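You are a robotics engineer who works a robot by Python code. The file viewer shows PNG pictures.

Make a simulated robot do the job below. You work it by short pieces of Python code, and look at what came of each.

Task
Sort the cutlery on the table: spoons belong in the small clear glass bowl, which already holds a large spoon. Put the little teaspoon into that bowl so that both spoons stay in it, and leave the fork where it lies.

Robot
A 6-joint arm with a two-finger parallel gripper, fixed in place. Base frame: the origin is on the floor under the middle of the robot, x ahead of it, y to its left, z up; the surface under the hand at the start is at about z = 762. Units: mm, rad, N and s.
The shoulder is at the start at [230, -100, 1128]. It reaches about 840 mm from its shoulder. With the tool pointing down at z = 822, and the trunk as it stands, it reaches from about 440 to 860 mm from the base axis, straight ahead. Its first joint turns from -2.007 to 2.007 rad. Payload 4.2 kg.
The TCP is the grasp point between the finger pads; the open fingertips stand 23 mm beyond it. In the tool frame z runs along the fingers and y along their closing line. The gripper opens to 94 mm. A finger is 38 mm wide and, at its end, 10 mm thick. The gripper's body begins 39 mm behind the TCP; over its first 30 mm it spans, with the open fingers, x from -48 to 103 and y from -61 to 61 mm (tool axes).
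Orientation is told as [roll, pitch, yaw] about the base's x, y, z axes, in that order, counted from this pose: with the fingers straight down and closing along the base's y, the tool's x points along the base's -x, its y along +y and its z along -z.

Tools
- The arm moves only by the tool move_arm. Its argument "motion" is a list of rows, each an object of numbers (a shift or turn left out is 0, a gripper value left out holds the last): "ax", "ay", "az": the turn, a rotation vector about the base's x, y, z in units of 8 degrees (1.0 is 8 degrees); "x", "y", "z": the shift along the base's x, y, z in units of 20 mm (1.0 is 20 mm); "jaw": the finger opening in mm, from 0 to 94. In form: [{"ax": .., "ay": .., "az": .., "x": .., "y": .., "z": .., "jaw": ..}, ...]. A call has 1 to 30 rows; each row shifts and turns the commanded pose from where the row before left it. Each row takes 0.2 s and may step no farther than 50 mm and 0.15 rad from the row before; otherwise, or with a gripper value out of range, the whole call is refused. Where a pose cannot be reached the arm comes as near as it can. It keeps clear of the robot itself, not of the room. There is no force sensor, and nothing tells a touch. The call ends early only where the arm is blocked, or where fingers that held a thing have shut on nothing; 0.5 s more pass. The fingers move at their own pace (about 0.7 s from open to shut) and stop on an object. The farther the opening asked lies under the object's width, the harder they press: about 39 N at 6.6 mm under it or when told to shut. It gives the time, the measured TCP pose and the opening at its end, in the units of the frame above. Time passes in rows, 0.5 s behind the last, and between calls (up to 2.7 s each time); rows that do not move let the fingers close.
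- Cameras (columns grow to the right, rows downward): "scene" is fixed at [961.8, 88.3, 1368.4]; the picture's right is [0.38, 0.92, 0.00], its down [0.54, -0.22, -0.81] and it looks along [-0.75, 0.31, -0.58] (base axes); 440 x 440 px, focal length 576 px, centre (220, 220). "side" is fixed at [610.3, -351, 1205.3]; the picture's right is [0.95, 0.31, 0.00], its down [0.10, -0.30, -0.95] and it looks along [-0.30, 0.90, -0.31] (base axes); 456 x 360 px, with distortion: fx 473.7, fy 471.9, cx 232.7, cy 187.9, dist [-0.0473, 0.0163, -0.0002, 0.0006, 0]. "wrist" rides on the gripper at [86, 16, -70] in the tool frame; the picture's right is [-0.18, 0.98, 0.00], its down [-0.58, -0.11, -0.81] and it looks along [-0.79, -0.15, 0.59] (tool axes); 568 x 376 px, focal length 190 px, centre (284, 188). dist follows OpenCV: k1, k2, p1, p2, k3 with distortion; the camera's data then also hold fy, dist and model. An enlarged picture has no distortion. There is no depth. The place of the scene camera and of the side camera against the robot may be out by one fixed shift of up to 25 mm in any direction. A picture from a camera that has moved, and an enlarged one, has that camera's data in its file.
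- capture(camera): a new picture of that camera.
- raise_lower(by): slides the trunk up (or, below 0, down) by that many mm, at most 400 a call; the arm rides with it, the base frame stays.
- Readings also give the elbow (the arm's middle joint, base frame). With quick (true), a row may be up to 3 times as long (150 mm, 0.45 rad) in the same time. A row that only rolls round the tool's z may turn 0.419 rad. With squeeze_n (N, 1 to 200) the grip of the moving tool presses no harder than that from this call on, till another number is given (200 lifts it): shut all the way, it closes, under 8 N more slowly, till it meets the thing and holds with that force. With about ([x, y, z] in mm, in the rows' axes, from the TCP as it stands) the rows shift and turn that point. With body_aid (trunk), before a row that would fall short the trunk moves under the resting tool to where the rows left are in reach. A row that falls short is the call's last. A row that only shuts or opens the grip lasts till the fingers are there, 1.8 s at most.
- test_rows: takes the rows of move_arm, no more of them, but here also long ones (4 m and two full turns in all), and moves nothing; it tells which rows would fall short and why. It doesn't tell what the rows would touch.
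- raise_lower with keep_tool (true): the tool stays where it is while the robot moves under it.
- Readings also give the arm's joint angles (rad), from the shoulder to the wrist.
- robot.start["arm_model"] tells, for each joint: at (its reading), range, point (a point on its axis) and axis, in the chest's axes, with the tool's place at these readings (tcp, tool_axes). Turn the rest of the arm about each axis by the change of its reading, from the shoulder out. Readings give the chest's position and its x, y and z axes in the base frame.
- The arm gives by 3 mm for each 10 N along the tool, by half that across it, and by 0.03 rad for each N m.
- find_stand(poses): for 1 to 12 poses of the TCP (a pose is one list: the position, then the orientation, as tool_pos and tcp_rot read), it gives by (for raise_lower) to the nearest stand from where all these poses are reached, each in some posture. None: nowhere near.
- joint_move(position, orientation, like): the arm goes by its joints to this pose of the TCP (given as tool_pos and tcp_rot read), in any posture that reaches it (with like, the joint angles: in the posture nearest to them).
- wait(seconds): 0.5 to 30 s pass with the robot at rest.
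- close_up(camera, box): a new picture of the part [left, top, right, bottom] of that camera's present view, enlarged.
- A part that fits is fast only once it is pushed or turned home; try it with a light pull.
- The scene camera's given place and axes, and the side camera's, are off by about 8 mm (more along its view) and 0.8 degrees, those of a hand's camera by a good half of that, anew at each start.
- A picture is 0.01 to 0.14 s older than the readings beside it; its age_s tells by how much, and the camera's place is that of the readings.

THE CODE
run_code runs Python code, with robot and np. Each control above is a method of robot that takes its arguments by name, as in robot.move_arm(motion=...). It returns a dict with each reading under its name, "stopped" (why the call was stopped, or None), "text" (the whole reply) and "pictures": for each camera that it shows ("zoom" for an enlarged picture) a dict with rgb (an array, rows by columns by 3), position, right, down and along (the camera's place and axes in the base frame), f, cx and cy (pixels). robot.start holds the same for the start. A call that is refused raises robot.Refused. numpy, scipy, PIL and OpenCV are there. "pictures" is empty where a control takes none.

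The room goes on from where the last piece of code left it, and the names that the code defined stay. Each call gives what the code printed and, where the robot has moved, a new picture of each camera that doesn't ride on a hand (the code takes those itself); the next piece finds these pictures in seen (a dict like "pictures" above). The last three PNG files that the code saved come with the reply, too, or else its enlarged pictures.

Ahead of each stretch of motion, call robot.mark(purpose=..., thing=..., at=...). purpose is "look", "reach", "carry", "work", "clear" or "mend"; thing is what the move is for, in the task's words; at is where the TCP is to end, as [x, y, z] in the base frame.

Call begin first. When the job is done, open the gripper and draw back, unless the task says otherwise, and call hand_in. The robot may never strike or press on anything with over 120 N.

Request:
begin()

```text
The code runs in /workdir/runs/start0.
time: 0.0
tool_pos: [352.3, 358.8, 1153.4]
tcp_rot: [0.001, 0.0, 0.0]
gripper_width: 94.4
joint angles: [-1.309, 0.429, 0.0, 1.587, 0.0, 1.126, 1.311]
elbow: [277.1, 71.7, 1430.9]
trunk travel left (down, up): [-723.0, 267.0]
chest position: [230.7, 0.2, 1128.3]
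chest axes: [[1.0, 0.0002, 0.0], [-0.0002, 1.0, 0.0], [0.0, 0.0, 1.0]]
at 0 s; pictures: scene, side
```

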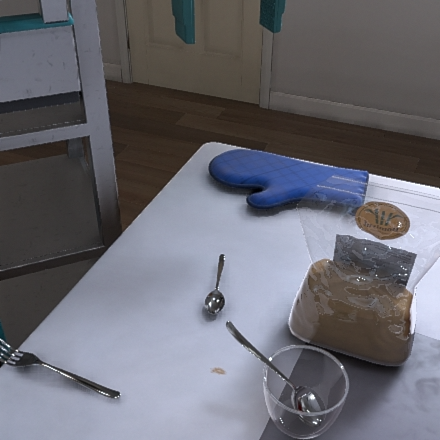

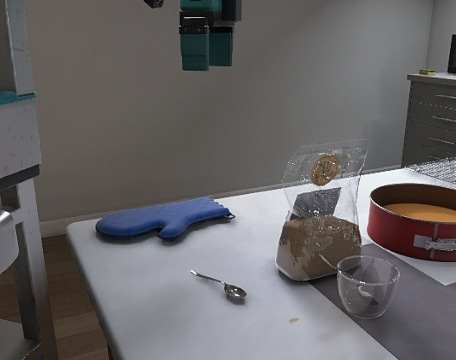

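```python
from PIL import Image
print({k:v for k,v in robot.start.items() if k not in('pictures','text')})
for k,p in robot.start['pictures'].items(): print(k,{a:b for a,b in p.items() if a!='rgb'})
def save(p,n): Image.fromarray(p['rgb']).save(n)
z1=robot.close_up(camera='scene',box=[170,240,260,330])['pictures']['zoom']; save(z1,'z1.png')
z2=robot.close_up(camera='scene',box=[215,300,355,440])['pictures']['zoom']; save(z2,'z2.png')
z3=robot.close_up(camera='side',box=[180,250,260,320])['pictures']['zoom']; save(z3,'z3.png')
for z in (z1,z2,z3): print(z['rgb'].shape,{a:b for a,b in z.items() if a!='rgb'})
```

```text
{'stopped': None, 'time': 0.0, 'tool_pos': [352.3, 358.8, 1153.4], 'tcp_rot': [0.001, 0.0, 0.0], 'gripper_width': 94.4, 'joint angles': [-1.309, 0.429, 0.0, 1.587, 0.0, 1.126, 1.311], 'elbow': [277.1, 71.7, 1430.9], 'trunk travel left (down, up)': [-723.0, 267.0], 'chest position': [230.7, 0.2, 1128.3], 'chest axes': [[1.0, 0.0002, 0.0], [-0.0002, 1.0, 0.0], [0.0, 0.0, 1.0]], 'arm_model': {'at': [-1.3097, 0.429, 0.0, 1.5872, -0.00035, 1.12521, 1.30987], 'range': [[-1.95477, 1.95477], [-0.31416, 2.70526], [0.0, 0.0], [0.03491, 2.56563], [-1.46608, 1.46608], [-2.00713, 2.00713], [-3.00197, 3.00197]], 'point': [[0.0, -100.0, -99.9], [0.0, -100.0, 0.1], [11.2, -57.8, 95.5], [46.1, 72.7, 303.0], [104.7, 292.0, 235.0], [122.4, 358.3, 202.2], [122.4, 358.3, 132.2]], 'axis': [[0.0, 0.0, -1.0], [-0.9661, 0.2581, 0.0], [0.0, 0.0, 0.0], [-0.9661, 0.2581, 0.0], [-0.1112, -0.4163, -0.9024], [-0.9662, 0.2578, 0.0001], [-0.0001, 0.0001, -1.0]], 'slides': [False, False, False, False, False, False, False], 'tcp': [122.3, 358.3, 25.2], 'tool_axes': [[-1.0, -0.0002, 0.0001], [-0.0002, 1.0, 0.0001], [-0.0001, 0.0001, -1.0]]}}
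scene {'position': array([ 961.8,   88.3, 1368.4]), 'right': array([0.3809, 0.9246, 0.    ]), 'down': array([ 0.5402, -0.2225, -0.8116]), 'along': array([-0.7504,  0.3091, -0.5842]), 'f': 576.4, 'cx': 220.0, 'cy': 220.0, 'age_s': 0.031}
wrist {'position': array([ 266.7,  374.9, 1224.3]), 'right': array([ 0.1833,  0.9831, -0.    ]), 'down': array([ 0.581 , -0.1083,  0.8067]), 'along': array([ 0.793 , -0.1478, -0.5911]), 'f': 190.5, 'cx': 284.0, 'cy': 188.0, 'age_s': 0.036}
side {'position': array([ 610.3, -351. , 1205.3]), 'right': array([0.9494, 0.314 , 0.    ]), 'down': array([ 0.0987, -0.2985, -0.9493]), 'along': array([-0.298 ,  0.9013, -0.3144]), 'f': 473.7, 'cx': 232.7, 'cy': 187.9, 'fy': 471.9, 'dist': array([-0.0473,  0.0163, -0.0002,  0.0006,  0.    ]), 'model': 'radial', 'age_s': 0.054}
(440, 440, 3) {'position': array([ 961.8,   88.3, 1368.4]), 'right': array([0.3809, 0.9246, 0.    ]), 'down': array([ 0.5402, -0.2225, -0.8116]), 'along': array([-0.7504,  0.3091, -0.5842]), 'f': 2818.2, 'cx': 244.4, 'cy': -97.8, 'age_s': 0.031}
(440, 440, 3) {'position': array([ 961.8,   88.3, 1368.4]), 'right': array([0.3809, 0.9246, 0.    ]), 'down': array([ 0.5402, -0.2225, -0.8116]), 'along': array([-0.7504,  0.3091, -0.5842]), 'f': 1811.7, 'cx': 15.7, 'cy': -251.4, 'age_s': 0.031}
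(360, 456, 3) {'position': array([ 610.3, -351. , 1205.3]), 'right': array([0.9494, 0.314 , 0.    ]), 'down': array([ 0.0987, -0.2985, -0.9493]), 'along': array([-0.298 ,  0.9013, -0.3144]), 'f': 2407.2, 'cx': 292.8, 'cy': -317.3, 'age_s': 0.054}
at 0 s; pictures: z1.png, z2.png, z3.png
```

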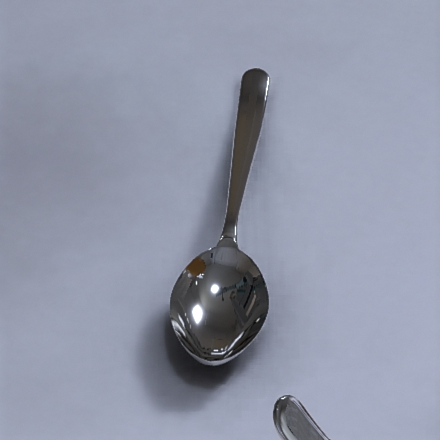

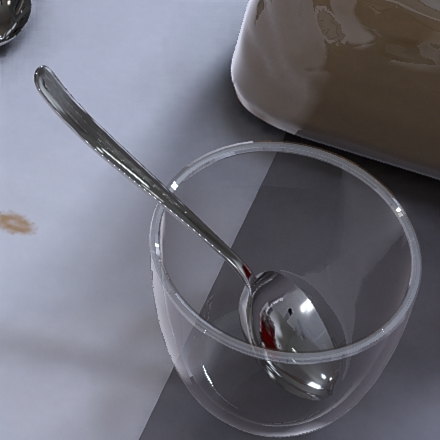

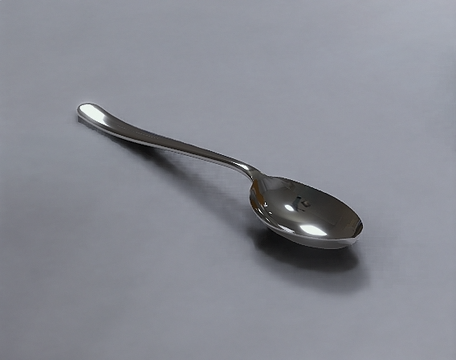

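```python
z4=robot.close_up(camera='side',box=[300,235,410,325])['pictures']['zoom']; save(z4,'z4.png')
w0=robot.capture(camera='wrist')['pictures']['wrist']; Image.fromarray(w0['rgb']).resize((1136,752),Image.LANCZOS).save('w0.png')
z5=robot.close_up(camera='side',box=[160,0,260,80])['pictures']['zoom']; save(z5,'z5.png')
for z in (z4,z5): print(z['rgb'].shape,{a:b for a,b in z.items() if a!='rgb'})
```

```text
(360, 456, 3) {'position': array([ 610.3, -351. , 1205.3]), 'right': array([0.9494, 0.314 , 0.    ]), 'down': array([ 0.0987, -0.2985, -0.9493]), 'along': array([-0.298 ,  0.9013, -0.3144]), 'f': 1859.2, 'cx': -255.6, 'cy': -185.9, 'age_s': 0.054}
(360, 456, 3) {'position': array([ 610.3, -351. , 1205.3]), 'right': array([0.9494, 0.314 , 0.    ]), 'down': array([ 0.0987, -0.2985, -0.9493]), 'along': array([-0.298 ,  0.9013, -0.3144]), 'f': 2086.9, 'cx': 329.1, 'cy': 837.7, 'age_s': 0.054}
at 0 s; pictures: z4.png, w0.png, z5.png
```

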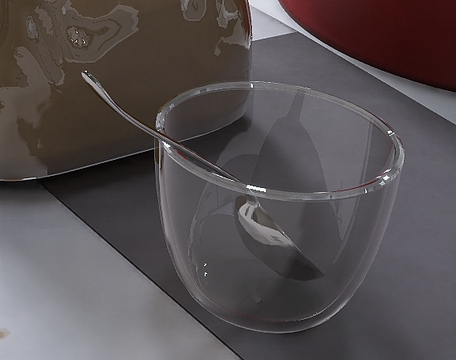

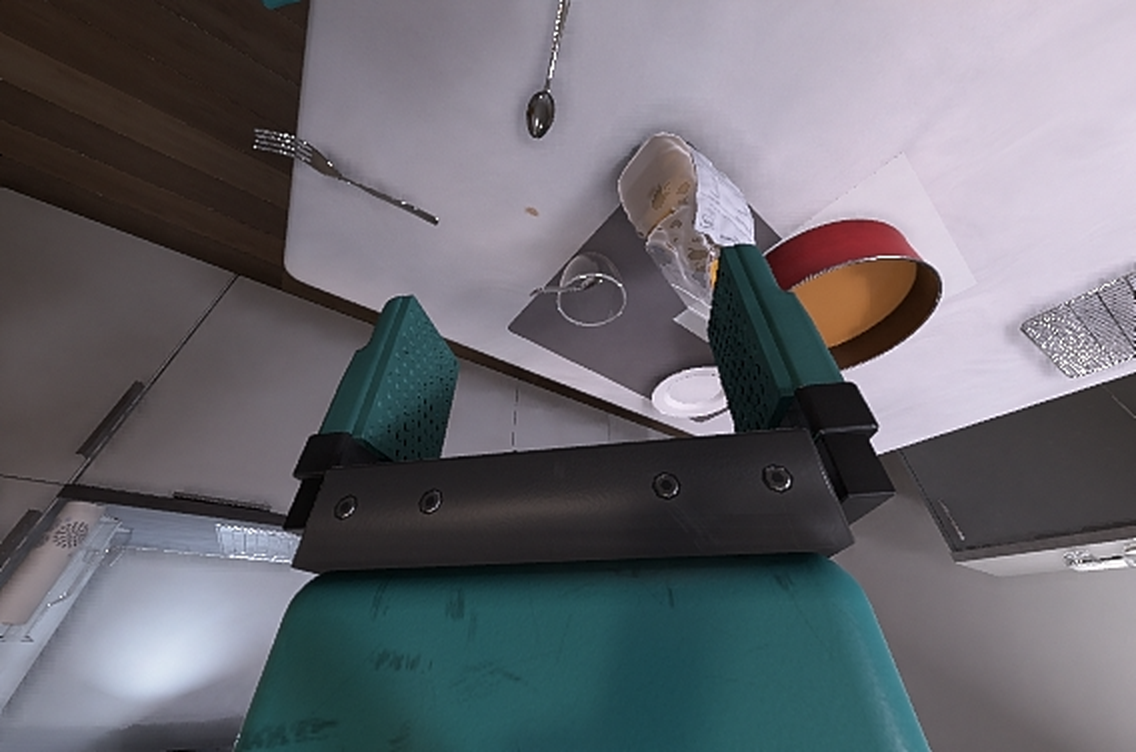

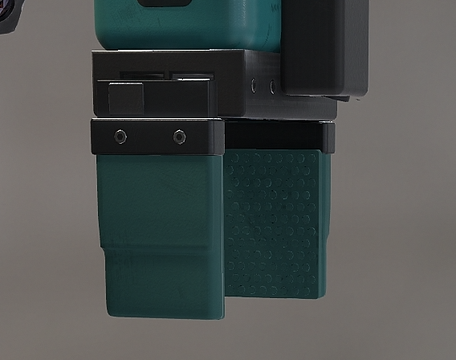

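```python
def ray(c,u,v):
    d=c['along']+c['right']*(u-c['cx'])/c['f']+c['down']*(v-c['cy'])/c.get('fy',c['f']); return np.array(c['position'],float),d/np.linalg.norm(d)
def tri(*obs):
    A=np.zeros((3,3));b=np.zeros(3);R=[ray(*o) for o in obs]
    for p,d in R:
        M=np.eye(3)-np.outer(d,d);A+=M;b+=M@p
    x=np.linalg.solve(A,b); return x.round(1),[round(float(np.linalg.norm(np.cross(x-p,d))),1) for p,d in R]
def onz(c,u,v,z):
    p,d=ray(c,u,v); return (p+d*(z-p[2])/d[2]).round(1)
def proj(c,x):
    r=np.array(x)-c['position']; a=r@c['along']; return np.array([c['cx']+c['f']*(r@c['right'])/a, c['cy']+c.get('fy',c['f'])*(r@c['down'])/a]).round(1)
print('handle end',tri((z1,257,70),(z3,80,107)))
print('neck',tri((z1,228,238),(z3,254,172)))
print('tip',tri((z1,208,364),(z3,361,234)))
print('tip3',tri((z1,208,364),(z3,361,234),(w0,269,69)))
print('big end',tri((z2,41,68),(z4,83,72)),tri((z2,41,68),(z4,83,72),(w0,265,147)))
print('rim c',tri((z2,286,253),(z4,280,141)),tri((z2,286,253),(z4,280,141),(w0,296,149.5)))
print('stain',tri((z2,13,222),(robot.start['pictures']['side'],294,320),(w0,266,106)))
for y in (358.8-57,358.8-47,358.8+47):
  for x in (352.3-19,352.3+19):
    print(x,y,proj(z5,[x,y,1130.4]),proj(robot.start['pictures']['scene'],[x,y,1130.4]))
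z6=robot.close_up(camera='scene',box=[160,0,300,140])['pictures']['zoom']; save(z6,'z6.png')
z7=robot.close_up(camera='wrist',box=[215,0,335,80])['pictures']['zoom']; save(z7,'z7.png')
z8=robot.close_up(camera='wrist',box=[240,100,345,170])['pictures']['zoom']; save(z8,'z8.png')
```

```text
handle end (array([292.2, 368.4, 780.8]), [2.6, 2.6])
neck (array([375. , 324.5, 792.3]), [3.2, 3.2])
tip (array([420.2, 300. , 791. ]), [3.6, 3.6])
tip3 (array([423.7, 305. , 791.3]), [6.5, 6.8, 10.5])
big end (array([537. , 273. , 898.6]), [3.9, 3.9]) (array([538.6, 276.3, 898.9]), [5.3, 4.7, 5.6])
rim c (array([608.2, 338.1, 848.6]), [4.5, 4.5]) (array([608.3, 340.8, 847.7]), [5.2, 4.3, 2.5])
stain (array([508.8, 278. , 780.5]), [5.3, 6.5, 8.0])
333.3 301.8 [154.8 383.6] [184.2  54.9]
371.3 301.8 [262.1 387.6] [195.5  65.9]
333.3 311.8 [166.3 380.6] [192.2  53.7]
371.3 311.8 [272.5 384.4] [203.8  64.6]
333.3 405.8 [262.  355.4] [264.   43.5]
371.3 405.8 [357.9 358.5] [278.2  53.5]
at 0 s; pictures: z6.png, z7.png, z8.png
```

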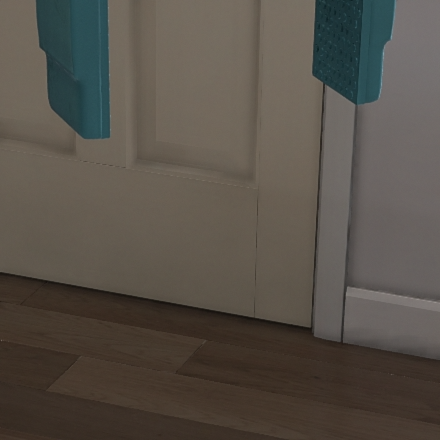

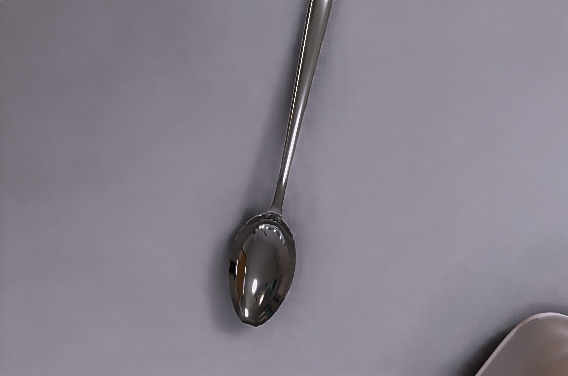

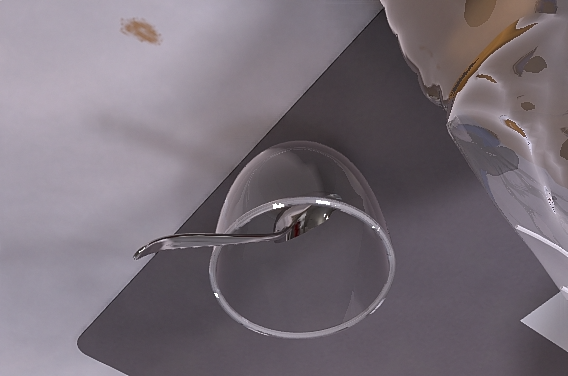

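```python
from scipy.optimize import least_squares
from scipy.spatial.transform import Rotation as Rot
z9=robot.close_up(camera='side',box=[260,290,340,354])['pictures']['zoom']; save(z9,'z9.png')
z10=robot.close_up(camera='scene',box=[0,300,140,440])['pictures']['zoom']; save(z10,'z10.png')
z11=robot.close_up(camera='wrist',box=[115,50,235,130])['pictures']['zoom']; save(z11,'z11.png')
```

```text
at 0 s; pictures: z9.png, z10.png, z11.png
```

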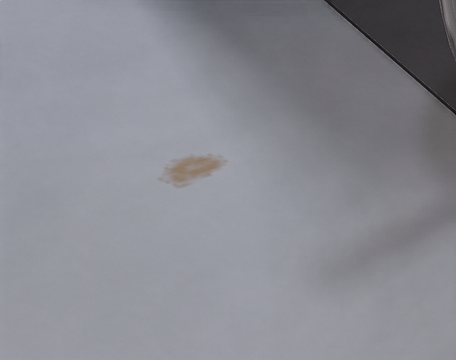

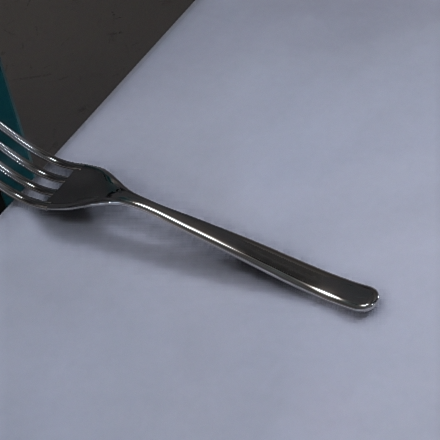

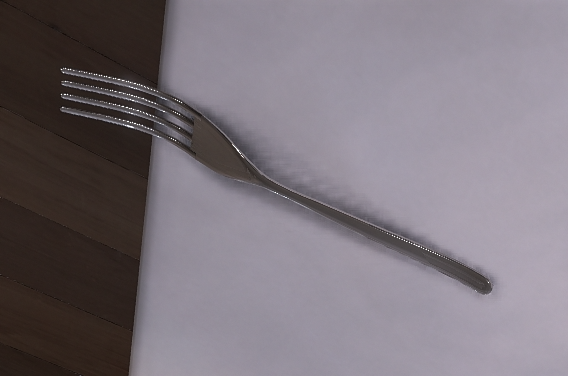

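```python
z12=robot.close_up(camera='wrist',box=[150,130,270,210])['pictures']['zoom']; save(z12,'z12.png')
z13=robot.close_up(camera='wrist',box=[320,105,440,185])['pictures']['zoom']; save(z13,'z13.png')
for z,ys in ((z12,(-57,-47)),(z13,(47,57))):
  for y in ys:
    for x in (-19,19): print(x,y,proj(z,[352.3+x,358.8+y,1130.4]))
print(z12['position'],z12['along'])
```

```text
-19 -57 [183.4  53.6]
19 -57 [315.7 230.2]
-19 -47 [252.6  42.6]
19 -47 [372.1 223.3]
-19 47 [200.3  41.4]
19 47 [164.2 267.6]
-19 57 [291.7  26.9]
19 57 [234.4 258.9]
[ 266.7  374.9 1224.3] [ 0.793  -0.1478 -0.5911]
at 0 s; pictures: z12.png, z13.png
```

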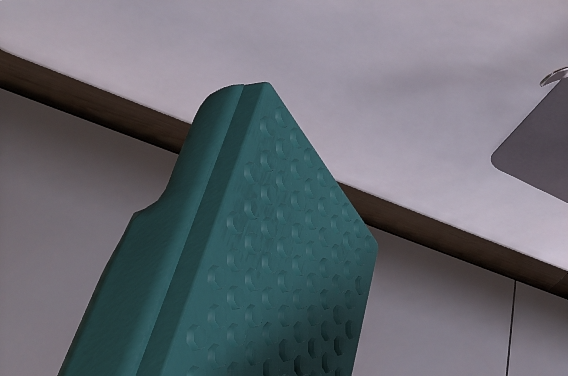

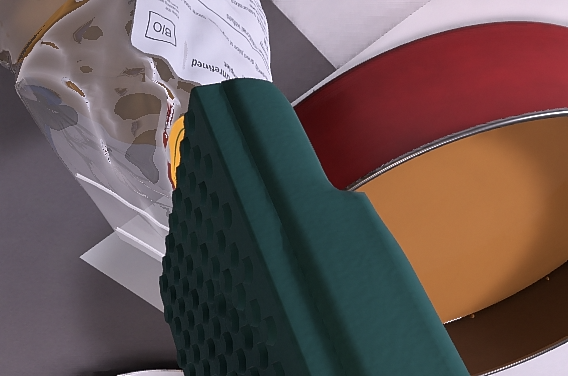

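```python
def corr(c,dp,dr):
    R=Rot.from_rotvec(dr).as_matrix(); o=dict(c); o['position']=np.array(c['position'])+dp
    for k in('right','down','along'): o[k]=R@np.array(c[k])
    return o
def Rtool(rot): return Rot.from_euler('xyz',rot).as_matrix()@np.diag([-1.,1,-1])
for c in (z1,z2,z6,z10): c['n']='scene'
for c in (z3,z4,z5,z9): c['n']='side'
for c in (w0,z7,z8,z11,z12,z13): c['n']='wrist'; c['Rt']=Rtool([0,0,0])
def cc(c,q):
    if c['n']=='scene': return corr(c,q[0:3]+q[3:6],q[6:9])
    if c['n']=='side': return corr(c,q[0:3]+q[9:12],q[12:15])
    return corr(c,c['Rt']@q[15:18],c['Rt']@q[18:21])
def pj(c,x):
    r=np.array(x)-c['position']; a=r@c['along']; return np.array([c['cx']+c['f']*(r@c['right'])/a, c['cy']+c['f']*(r@c['down'])/a])
pts={
'hend':[(z1,257,70,3),(z3,80,108,3)],
'neck':[(z1,228,238,4),(z3,254,173,4),(z7,276,210,3)],
'tip':[(z1,208,364,5),(z3,361,234,5),(z7,250,326,3)],
'bigend':[(z2,41,68,3),(z4,83,72,3),(z8,134,257,3)],
'stain':[(z2,13,222,3),(z9,193,169,3),(z8,141,31,2)],
'fork':[(z10,379,301,3),(z11,492,289,2)],
}
T0=np.array([352.3,358.8,1153.4])
fing=[(z5,107,316,-1,-57,5),(z5,223,319,1,-57,5),(z5,319,298,1,47,4),
(z6,50,108,-1,-57,4),(z6,83,138,1,-57,4),(z6,110,137,1,-47,3),(z6,313,74,-1,47,3),(z6,356,103,1,47,3),(z6,379,100,1,57,4),
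(z12,269,81,-1,-47,6),(z12,378,241,1,-47,6),(z13,191,86,-1,47,6),(z13,160,281,1,47,8)]
sig=np.array([12]*3+[5]*3+[.009]*3+[5]*3+[.009]*3+[3]*3+[.005]*3)
def solve(pts,zt=(762,3),flat=('stain',)):
    names=list(pts)
    x0=np.concatenate([np.zeros(21),[19,23,762]]+[tri(*[o[:3] for o in pts[n]])[0] for n in names])
    def res(x):
        q=x[:21]; r=list(q/sig)+[(x[21]-19)/1,(x[22]-23)/.7,(x[23]-zt[0])/zt[1]]
        for i,n in enumerate(names):
            P=x[24+3*i:27+3*i]
            for c,u,v,s in pts[n]: r+=list((pj(cc(c,q),P)-[u,v])/s)
            if n in flat: r.append((P[2]-x[23])/.2)
        for c,u,v,sx,y,s in fing: r+=list((pj(cc(c,q),T0+[sx*x[21],y,-x[22]])-[u,v])/s)
        return np.array(r)
    s=least_squares(res,x0,x_scale='jac'); C=np.linalg.inv(s.jac.T@s.jac); sd=np.sqrt(np.diag(C))
    np.set_printoptions(suppress=True,precision=3,linewidth=150)
    print('cost',s.cost,'q',s.x[:24],sd[23]); print(s.fun.round(1))
    P={n:s.x[24+3*i:27+3*i] for i,n in enumerate(names)}
    for i,n in enumerate(names): print(n,P[n].round(1),sd[24+3*i:27+3*i].round(1))
    return s.x[:21],P
q,P=solve(pts,(762,30))
q,P=solve(pts,(762,2))
```

```text
cost 12.177937880024121 q [ -0.001   8.313 -19.491  -5.78    0.835  -2.836   0.001  -0.008  -0.001   5.78    0.608  -0.548   0.     -0.008  -0.007   4.113   0.514   0.384
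   0.      0.005   0.001  18.298  22.914 763.333] 3.1849116011449317
[-0.   0.7 -1.6 -1.2  0.2 -0.6  0.1 -0.8 -0.2  1.2  0.1 -0.1  0.  -0.9 -0.8  1.4  0.2  0.1  0.1  0.9  0.1 -0.7 -0.1  0.   0.   0.3 -0.2 -0.3  0.2
  0.   0.2 -0.1 -0.3 -0.1  0.8 -0.3 -0.6  0.5 -0.4  0.4 -1.  -0.5  1.2 -0.1  0.6 -0.9 -0.2  0.3 -0.1 -0.2  0.2  0.   0.   0.2  0.  -0.2  0.   1.
  0.1 -1.2  0.2 -0.2  0.2  0.2 -0.1  0.5  0.4  0.8 -0.3 -0.7 -0.  -0.6  0.1 -0.1  0.  -0.1 -0.6  0.1  0.2  0.1 -0.2 -0.   1.1]
hend [307.9 372.5 764.7] [2.5 2.5 3.9]
neck [389.1 329.5 776.5] [1.7 1.7 3.1]
tip [431.7 307.  773.5] [1.9 1.8 3.2]
bigend [549.  276.3 884.7] [2.1 1.6 2.3]
stain [517.1 280.1 763.3] [2.1 1.8 3.2]
fork [508.7 155.9 765.7] [2.3 2.2 3.5]
cost 12.240282450720855 q [  0.738   7.555 -19.108  -5.539   1.148  -2.715   0.001  -0.008  -0.001   5.667   0.163  -0.602  -0.     -0.008  -0.007   4.112   0.492   0.367
   0.      0.005   0.     18.314  22.961 762.376] 1.6977574409771359
[ 0.1  0.6 -1.6 -1.1  0.2 -0.5  0.2 -0.9 -0.2  1.1  0.  -0.1 -0.  -0.9 -0.7  1.4  0.2  0.1  0.   1.   0.1 -0.7 -0.1  0.2  0.   0.3 -0.2 -0.3  0.2
  0.   0.2 -0.1 -0.3 -0.2  0.8 -0.3 -0.6  0.5 -0.4  0.4 -1.  -0.5  1.2 -0.1  0.6 -0.9 -0.2  0.3 -0.1 -0.1  0.2 -0.   0.   0.3  0.1 -0.2  0.   1.
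  0.1 -1.2  0.2 -0.3  0.2  0.3 -0.2  0.6  0.4  0.8 -0.3 -0.8 -0.  -0.6  0.1 -0.1  0.  -0.1 -0.6  0.1  0.3  0.1 -0.2 -0.   1.1]
hend [307.6 372.7 763.8] [2.4 2.4 2.9]
neck [389.2 329.5 775.7] [1.7 1.7 2.1]
tip [431.8 307.  772.7] [1.9 1.8 2.2]
bigend [549.3 276.2 884.1] [1.9 1.6 1.6]
stain [517.3 280.1 762.4] [2.  1.8 1.7]
fork [509.  155.6 764.8] [2.2 2.1 2.4]
at 0 s; pictures: none, as the robot has not moved
```

```python
import cv2
rim=[(z2,[(150,235),(275,142),(421,270),(300,362),(200,326),(185,170),(390,192),(385,333)]),
(z4,[(155,125),(405,158),(255,81),(300,201),(200,179),(360,106),(370,191),(190,90)]),
(z8,[(209,273),(395,265),(302,197),(297,338),(235,222),(370,222),(372,312),(230,316)])]
def rr(x):
    r=[]
    for c,ps in rim:
        C=cc(c,q); th=np.linspace(0,2*np.pi,2000)
        uv=np.array([pj(C,[x[0]+x[3]*np.cos(t),x[1]+x[3]*np.sin(t),x[2]]) for t in th[::2]],np.float32)
        for p in ps: r.append(cv2.pointPolygonTest(uv,(float(p[0]),float(p[1])),True))
    return r
s=least_squares(rr,[618,342,832,52],diff_step=1e-4); print(s.x,np.round(s.fun,1)); RIM=s.x
S=robot.start['pictures']['scene'];S['n']='scene';D=robot.start['pictures']['side'];D['n']='side'
def T(*o): return tri(*[(cc(c,q),u,v) for c,u,v in o])
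print('big neck',T((z2,252,283),(z4,252,199),(z8,283,236)))
print('big tip',T((z2,328,397),(z4,325,277),(z8,340,199)))
def draw(c,curves,name,k=2):
    im=cv2.resize(c['rgb'],None,fx=k,fy=k,interpolation=cv2.INTER_CUBIC).copy(); C=cc(c,q)
    for cur in curves:
        uv=np.array([pj(C,p)*k for p in cur]).round().astype(np.int32); cv2.polylines(im,[uv],False,(0,255,0),1)
    Image.fromarray(im).save(name)
def circ(r,z): return [[RIM[0]+r*np.cos(t),RIM[1]+r*np.sin(t),z] for t in np.linspace(0,2*np.pi,60)]
cur=[circ(RIM[3],RIM[2]),circ(47,800),circ(40,778),circ(30,765)]
draw(z2,cur,'a.png');draw(z4,cur,'b.png')
zb=robot.close_up(camera='side',box=[250,125,456,335])['pictures']['zoom'];zb['n']='side';draw(zb,[],'c.png')
```

```text
[617.541 340.905 836.065  46.917] [ 0.5 -0.1  0.5 -0.4  1.7  1.3 -0.2  2.4  0.6 -2.1 -2.4 -2.2 -4.4 -3.2 -0.3 -0.7  0.8 -0.1 -1.6  1.   0.   2.6  0.2  0.4]
big neck (array([611.4, 333.2, 812. ]), [0.4, 0.6, 0.4])
big tip (array([637.5, 360.6, 763.1]), [4.5, 5.7, 4.2])
at 0 s; pictures: a.png, b.png, c.png
```

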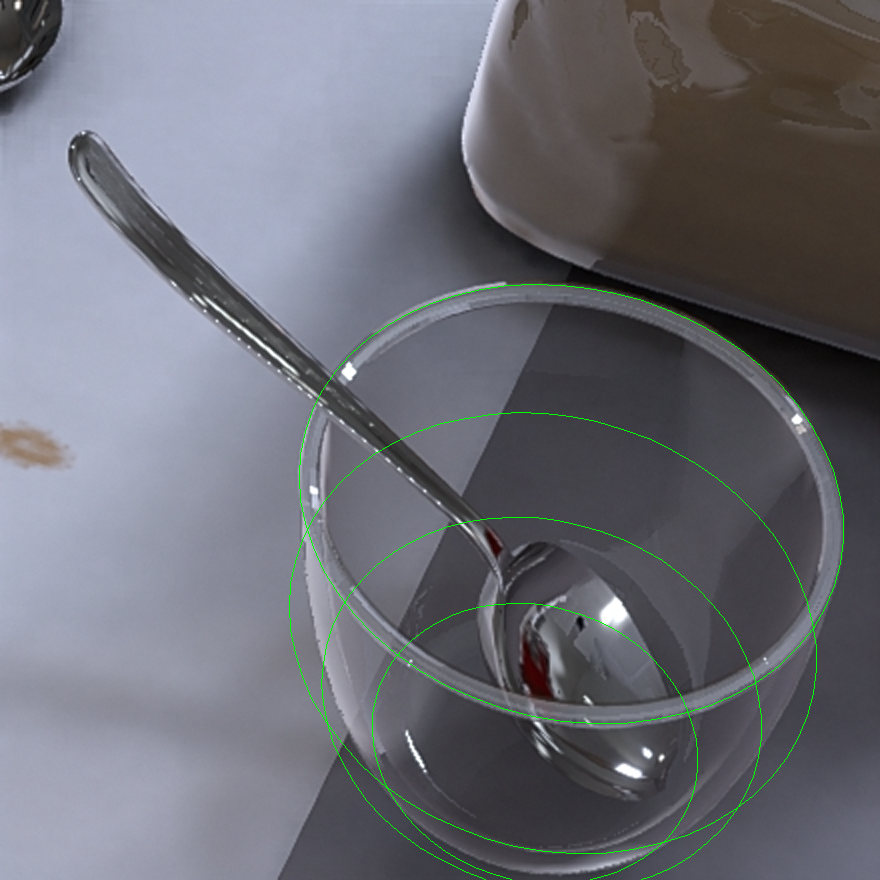

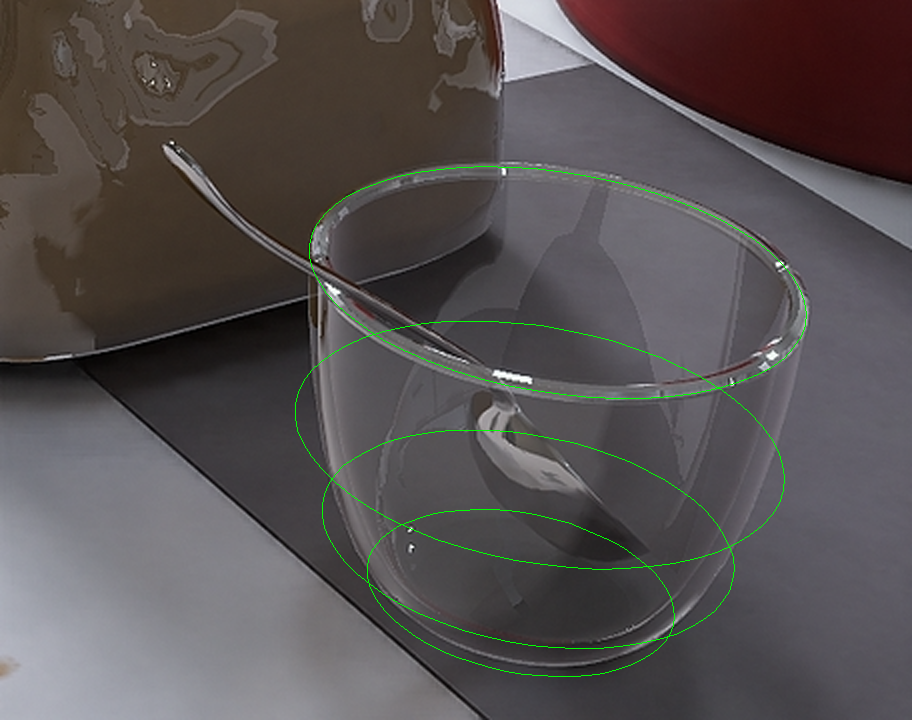

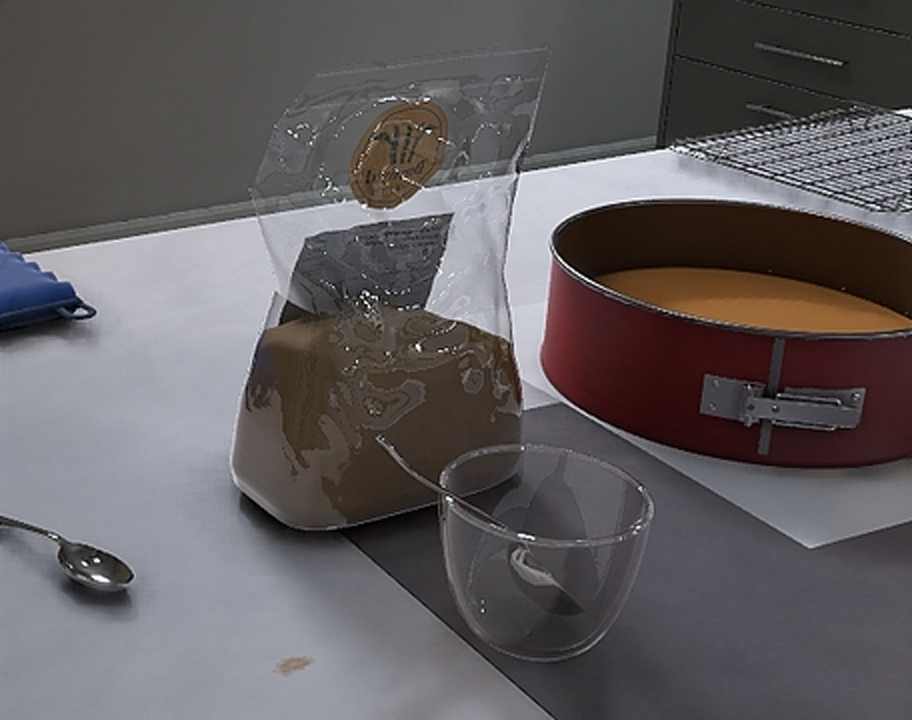

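```python
s1=robot.close_up(camera='side',box=[186,258,250,308])['pictures']['zoom'];s1['n']='side';draw(s1,[],'a.png',3)
s2=robot.close_up(camera='scene',box=[180,248,252,320])['pictures']['zoom'];s2['n']='scene';draw(s2,[],'b.png',2)
s3=robot.close_up(camera='scene',box=[200,135,440,375])['pictures']['zoom'];s3['n']='scene';draw(s3,[],'c.png',2)
```

```text
at 0 s; pictures: a.png, b.png, c.png
```

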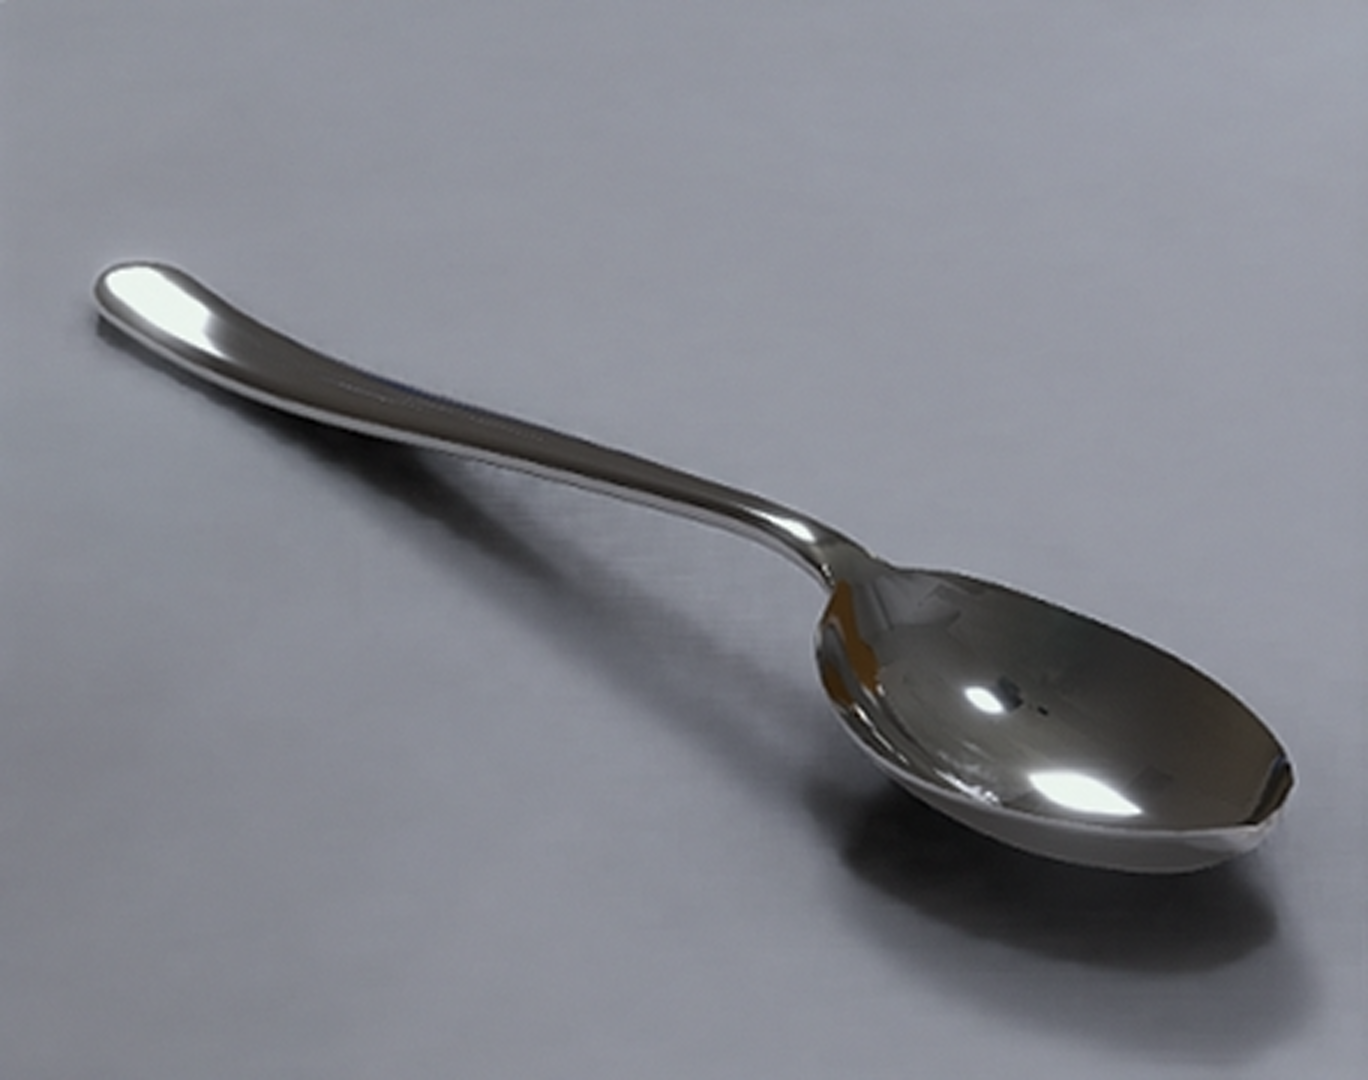

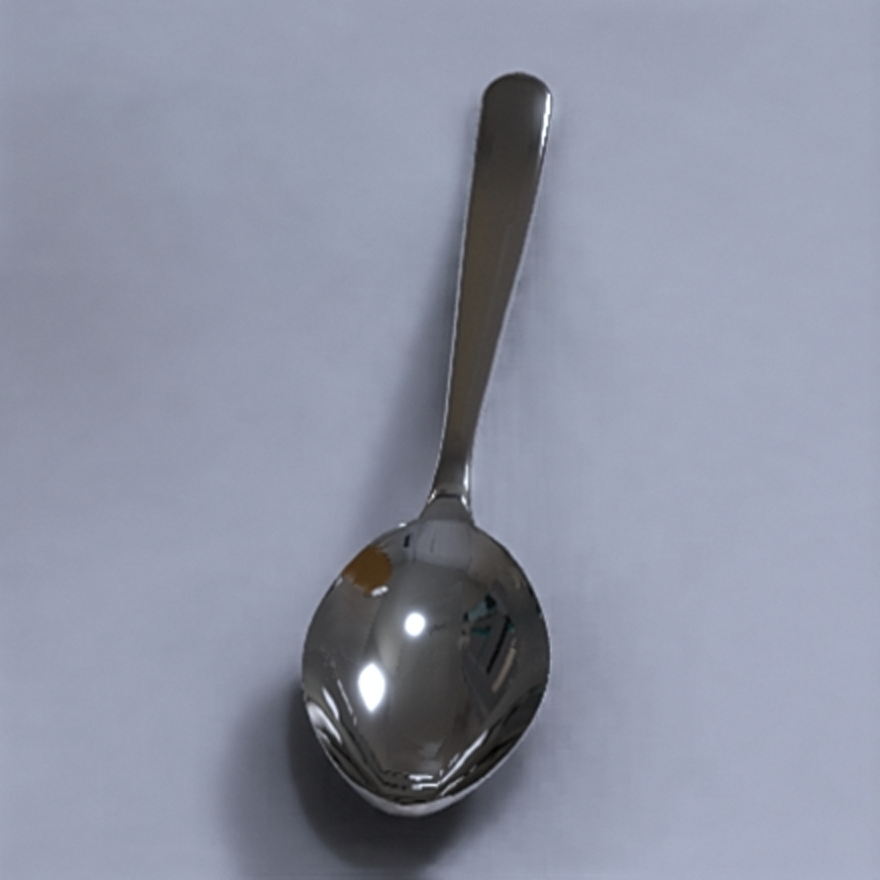

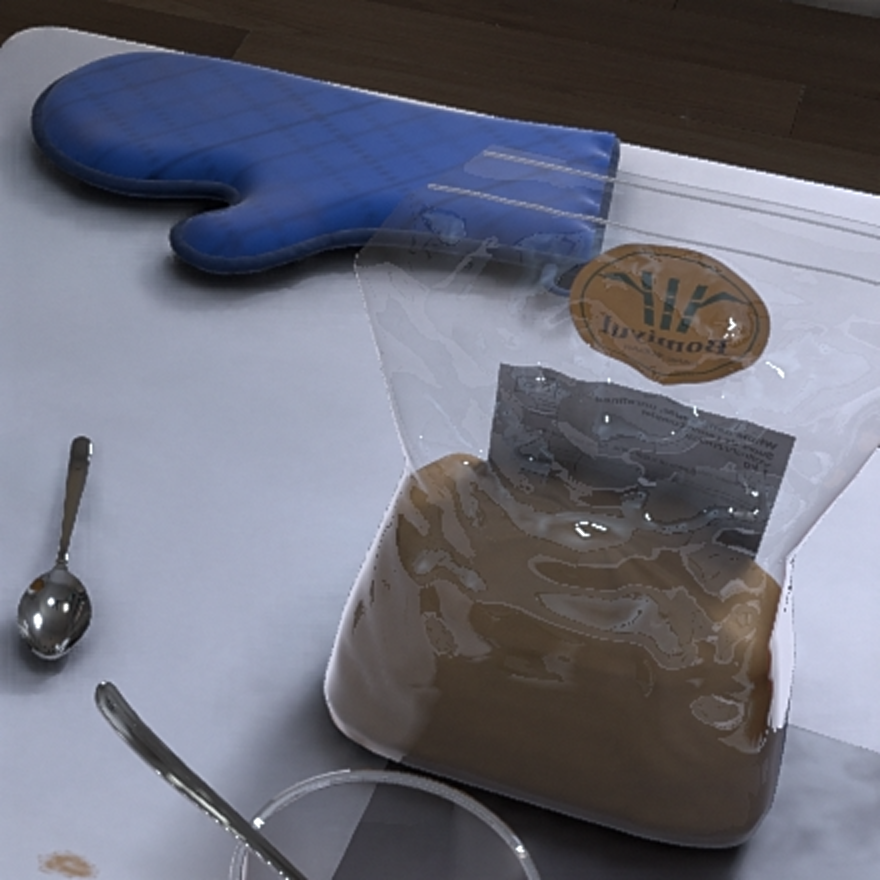

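```python
E=P['hend'].copy(); hd=P['tip']-E; hd[2]=0; L=np.linalg.norm(hd); hd/=L; nd=np.array([-hd[1],hd[0],0]); print(L,np.degrees(np.arctan2(hd[1],hd[0])))
def onpl(c,u,v,p0,n):
    p,d=ray(cc(c,q),u,v); return p+d*((p0-p)@n)/(d@n)
for u,v in [(108,272),(200,330),(300,380),(400,412),(500,441),(600,470),(700,500),(780,528),(850,570),(1280,810)]:
    X=onpl(s1,u/3,v/3,E,nd); print(round((X-E)@hd,1),round(X[2],1), 'scene',pj(cc(s2,q),X).round()*2)
print('mm/px',np.linalg.norm(E+40*hd-s2['position'])/s2['f']/2)
print('bag left',T((s3,356/2,260/2),(zb,250/2,190/2)))
print('bag topleft',T((s3,480/2,148/2),(zb,318/2,72/2)))
print('bag label',T((s3,670/2,313/2),(zb,398/2,155/2)))
print('bag label2',T((s3,795/2,436/2),(zb,454/2,212/2)),T((s3,500/2,364/2),(zb,305/2,238/2)))
print('bag topright',onz(cc(zb,q),548/2,47/2,T((s3,480/2,148/2),(zb,318/2,72/2))[0][2]))
for u,v in[(328,715),(370,755),(740,845)]: print('bag base',onz(cc(s3,q),u/2,v/2,768))
for u,v in[(35,125),(100,190),(175,245),(230,272),(350,245)]: print('mitt',onz(cc(s3,q),u/2,v/2,775))
```

```text
140.44742478081756 -27.881600894909585
0.6 764.7 scene [520.  76.]
12.9 764.0 scene [512. 142.]
26.0 764.5 scene [502. 206.]
38.9 766.7 scene [492. 260.]
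51.5 769.1 scene [482. 312.]
63.9 771.5 scene [474. 364.]
75.9 773.7 scene [464. 416.]
85.4 775.1 scene [456. 462.]
93.6 774.8 scene [450. 510.]
141.4 774.1 scene [408. 806.]
mm/px 0.12845678015009082
bag left (array([461.8, 405.2, 946.5]), [1.2, 1.2])
bag topleft (array([ 489.6,  428. , 1002.4]), [0.3, 0.3])
bag label (array([525.3, 484.3, 947.7]), [0.2, 0.2])
bag label2 (array([554.2, 520.9, 907.4]), [0.2, 0.2]) (array([483.4, 452.8, 906.4]), [0.2, 0.2])
bag topright [ 595.1  528.6 1002.4]
bag base [493.9 392.7 768. ]
bag base [516.8 397.5 768. ]
bag base [601.4 496.  768. ]
mitt [ 74.5 442.9 775. ]
mitt [144.7 449.9 775. ]
mitt [202.9 464.2 775. ]
mitt [233.2 478.8 775. ]
mitt [234.5 542.  775. ]
at 0 s; pictures: none, as the robot has not moved
```

```python
from scipy.spatial.transform import Slerp
AM=robot.start['arm_model']
def fk(j,chest=np.array([230.7,.2,1128.3])):
    R=np.eye(3);t=np.zeros(3);ps=[]
    for i in range(7):
        a=np.array(AM['axis'][i]);p=np.array(AM['point'][i]); ps.append(R@p+t+chest)
        Ri=Rot.from_rotvec(a*(j[i]-AM['at'][i])).as_matrix(); t=R@(p-Ri@p)+t; R=R@Ri
    return R@np.array(AM['tcp'])+t+chest,R@np.array(AM['tool_axes']).T,ps
def ik(p,R,j0,dz=0):
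    ch=np.array([230.7,.2,1128.3+dz])
    def f(j):
        a,B,_=fk(j,ch); return np.r_[(a-p)/100,Rot.from_matrix(B@R.T).as_rotvec(),j[2]]
    s=least_squares(f,j0); return s.x,s.cost
def Rd(pitch,yaw): return Rtool([0,np.radians(pitch),np.radians(yaw)])
def rows_from(poses,p0,R0):
    rows=[]
    for p,R,jaw in poses:
        d=(np.array(p)-p0)/20; a=np.degrees(Rot.from_matrix(R@R0.T).as_rotvec())/8
        r=dict(x=d[0],y=d[1],z=d[2],ax=a[0],ay=a[1],az=a[2])
        if jaw is not None: r['jaw']=jaw
        rows.append({k:round(float(v),4) for k,v in r.items()}); p0,R0=np.array(p),R
    return rows
G=E+52*hd; G[2]=791; print(G)
way=[(G+[0,0,60],Rd(-20,-27.9),30),(G,Rd(-20,-27.9),None),(G+[10,-20,90],Rd(-15,-20),None),([470,290,980],Rd(10,10),None),([590,332,960],Rd(40,24),None),([605,338,888],Rd(40,24),None)]
for dz in (0,100):
  j=np.array(AM['at'])
  for p,R,_ in way:
    j,c=ik(np.array(p,float),R,j,dz); print(dz,j.round(2),round(c,5))
print(robot.test_rows(motion=rows_from(way,T0,Rd(0,0)))['text'])
```

```text
[353.593 348.372 791.   ]
0 [-1.48  1.03  0.    1.68  0.38  0.55  1.79] 0.0
0 [-1.48  1.18 -0.    1.6   0.36  0.48  1.82] 0.0
0 [-1.42  0.89  0.    1.83  0.29  0.45  1.65] 0.0
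0 [-0.94  0.71 -0.    1.75 -0.17  0.8   0.89] 0.0
0 [-0.86  1.55 -0.    0.12  0.52  2.12 -0.09] 0.00267
0 [-0.87  1.67  0.    0.06  0.53  1.95 -0.1 ] 0.02388
100 [-1.48  1.28  0.    1.52  0.36  0.45  1.83] 0.0
100 [-1.48  1.44  0.    1.38  0.35  0.43  1.84] 0.0
100 [-1.42  1.15 -0.    1.72  0.27  0.31  1.69] 0.0
100 [-0.95  0.92  0.    1.73 -0.15  0.61  0.85] 0.0
100 [-0.75  1.43 -0.    0.68 -0.73  1.39  1.02] 0.04037
100 [-0.76  1.62 -0.    0.48 -0.55  1.38  0.86] 0.05933
would fall short: row 1, 2, 3, 4, 5, 6 (row 1: the arm would meet the robot's body; short by 242.0 mm and 0.471 rad; no clear posture reaches the last pose from here; it does with the tool turned by [0.401, -0.227, -0.244] rad about the base axes; with body_aid the robot looks for a place from which the rows are in reach)
at 0 s; pictures: scene, side
```

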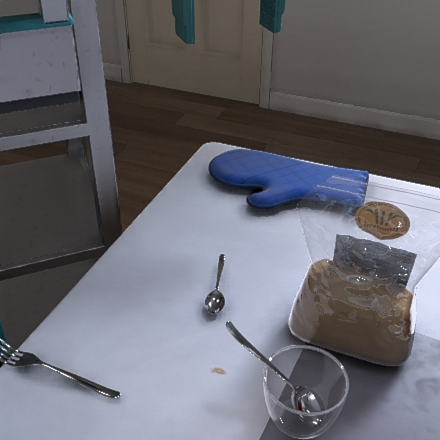

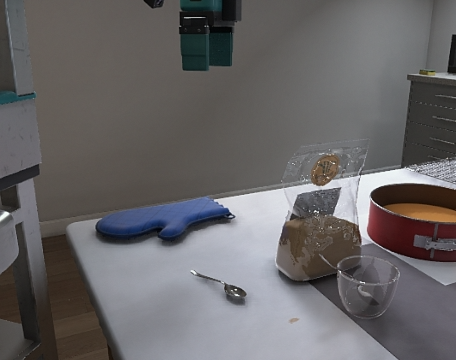

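```python
def eul(R): return list(Rot.from_matrix(R@np.diag([-1.,1,-1])).as_euler('xyz'))
def pose(p,R): return [float(v) for v in list(p)+eul(R)]
for p,R,_ in way:
    r=robot.find_stand(poses=[pose(p,R)]); print(np.round(p),r['text'])
print(robot.find_stand(poses=[pose(p,R) for p,R,_ in way])['text'])
for pt in (0,-10,10): print(pt,robot.find_stand(poses=[pose(G,Rd(pt,-27.9))])['text'])
print('edge',onz(cc(z10,q),0,213,762),onz(cc(z10,q),195,0,762),onz(cc(S,q),198,150,762),onz(cc(w0,q),155,0,762),onz(cc(w0,q),142,132,762))
Image.fromarray(S['rgb']).resize((880,880),Image.LANCZOS).save('a.png');Image.fromarray(D['rgb']).resize((912,720),Image.LANCZOS).save('b.png')
```

```text
[354. 348. 851.] by: 0.0
[354. 348. 791.] by: 0.0
[364. 328. 881.] by: 100.0
[470 290 980] by: 0.0
[590 332 960] by: None
[605 338 888] by: None
by: None
0 by: 0.0
-10 by: 0.0
10 by: 0.0
edge [407.   24.8 762. ] [313.1 119.4 762. ] [-25.1 456.7 762. ] [291.9 140.1 762. ] [530.  -96.8 762. ]
at 0 s; pictures: scene, side, a.png, b.png
```

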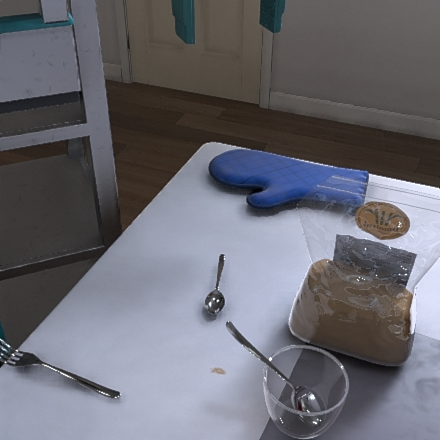

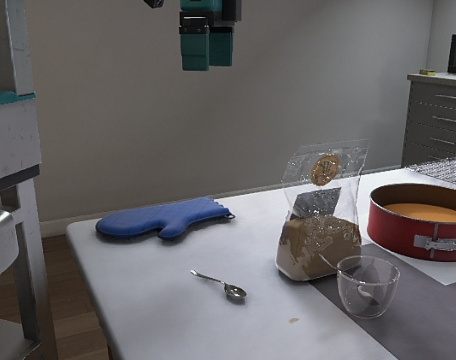

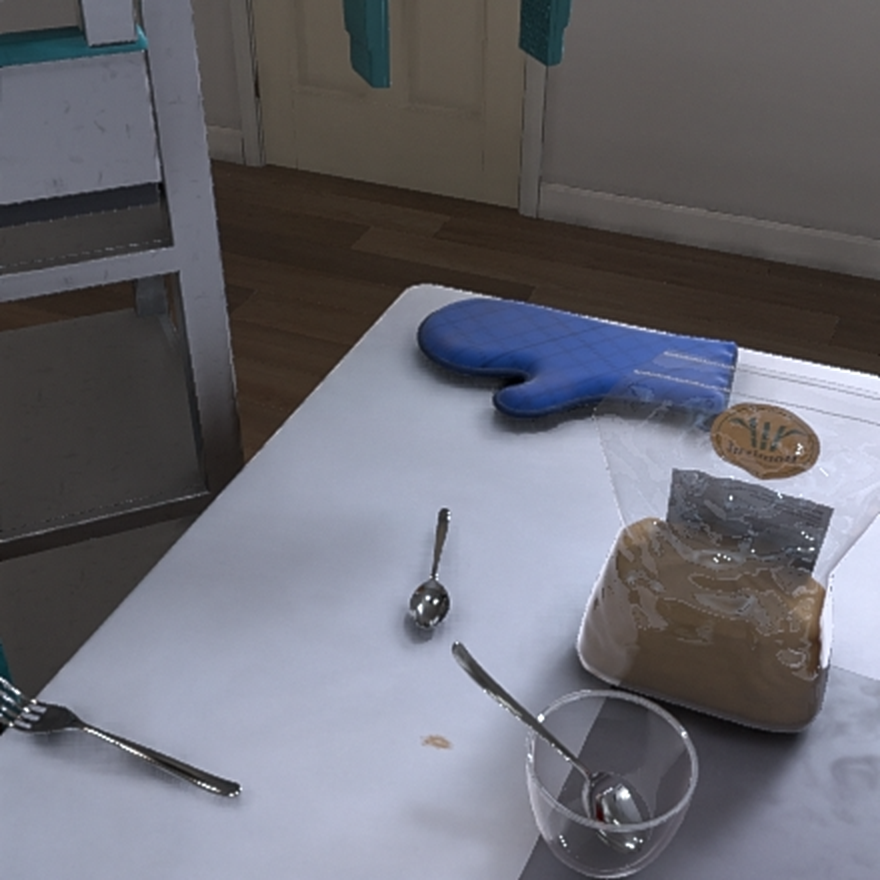

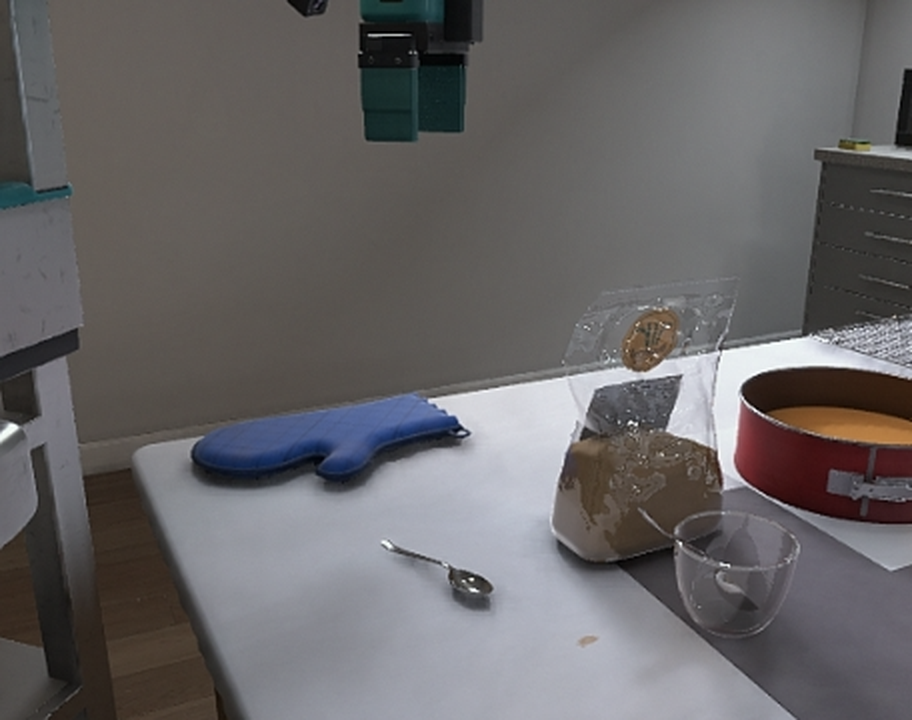

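```python
lo=np.array([r[0] for r in AM['range']]);hi=np.array([r[1] for r in AM['range']]);lo[2]=-1e-6;hi[2]=1e-6
def ikb(p,R,dz=0,seeds=None):
    ch=np.array([230.7,.2,1128.3+dz]);best=None
    def f(j):
        a,B,_=fk(j,ch); return np.r_[(a-p)/100,Rot.from_matrix(B@R.T).as_rotvec()]
    y=eul(R)[2]
    for j5 in (0,-.9,.9):
        j7=np.clip((0.85-y-j5+np.pi)%(2*np.pi)-np.pi,-2.9,2.9)
        s=least_squares(f,[-.85,1.2,0,1.,j5,1.,j7],bounds=(lo,hi),max_nfev=40)
        if best is None or s.cost<best.cost: best=s
        if s.cost<1e-7: break
    return best.x,best.cost
def placeTCP(head,tilt,pick):
    a=np.radians(tilt+pick);h=np.array([np.cos(np.radians(head)),np.sin(np.radians(head)),0])
    ax=h*np.cos(a)-np.array([0,0,1])*np.sin(a); n=h*np.sin(a)+np.array([0,0,1])*np.cos(a)
    return np.r_[RIM[:2],780]+20*h-88*ax+17*n
import time;t=time.time()
for head in (-90,-60,-30,-10,10,25,44,80,120,160):
    out=[]
    for tilt in (15,25,35,45):
        j,c=ikb(placeTCP(head,tilt,60-tilt),Rd(tilt,head)); out.append(f"{tilt}:{j[3]:.2f},{j[4]:.2f},{j[5]:.2f}" if c<1e-6 else f"{tilt}: no")
    print(head,out)
print(time.time()-t)
```

```text
-90 ['15: no', '25: no', '35: no', '45: no']
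-60 ['15: no', '25: no', '35: no', '45: no']
-30 ['15: no', '25: no', '35: no', '45: no']
-10 ['15: no', '25: no', '35: no', '45: no']
10 ['15: no', '25: no', '35: no', '45: no']
25 ['15: no', '25: no', '35: no', '45: no']
44 ['15: no', '25: no', '35: no', '45: no']
80 ['15: no', '25: no', '35: no', '45: no']
120 ['15: no', '25: no', '35: no', '45: no']
160 ['15: no', '25: no', '35: no', '45: no']
8.589458703994751
at 0 s; pictures: none, as the robot has not moved
```

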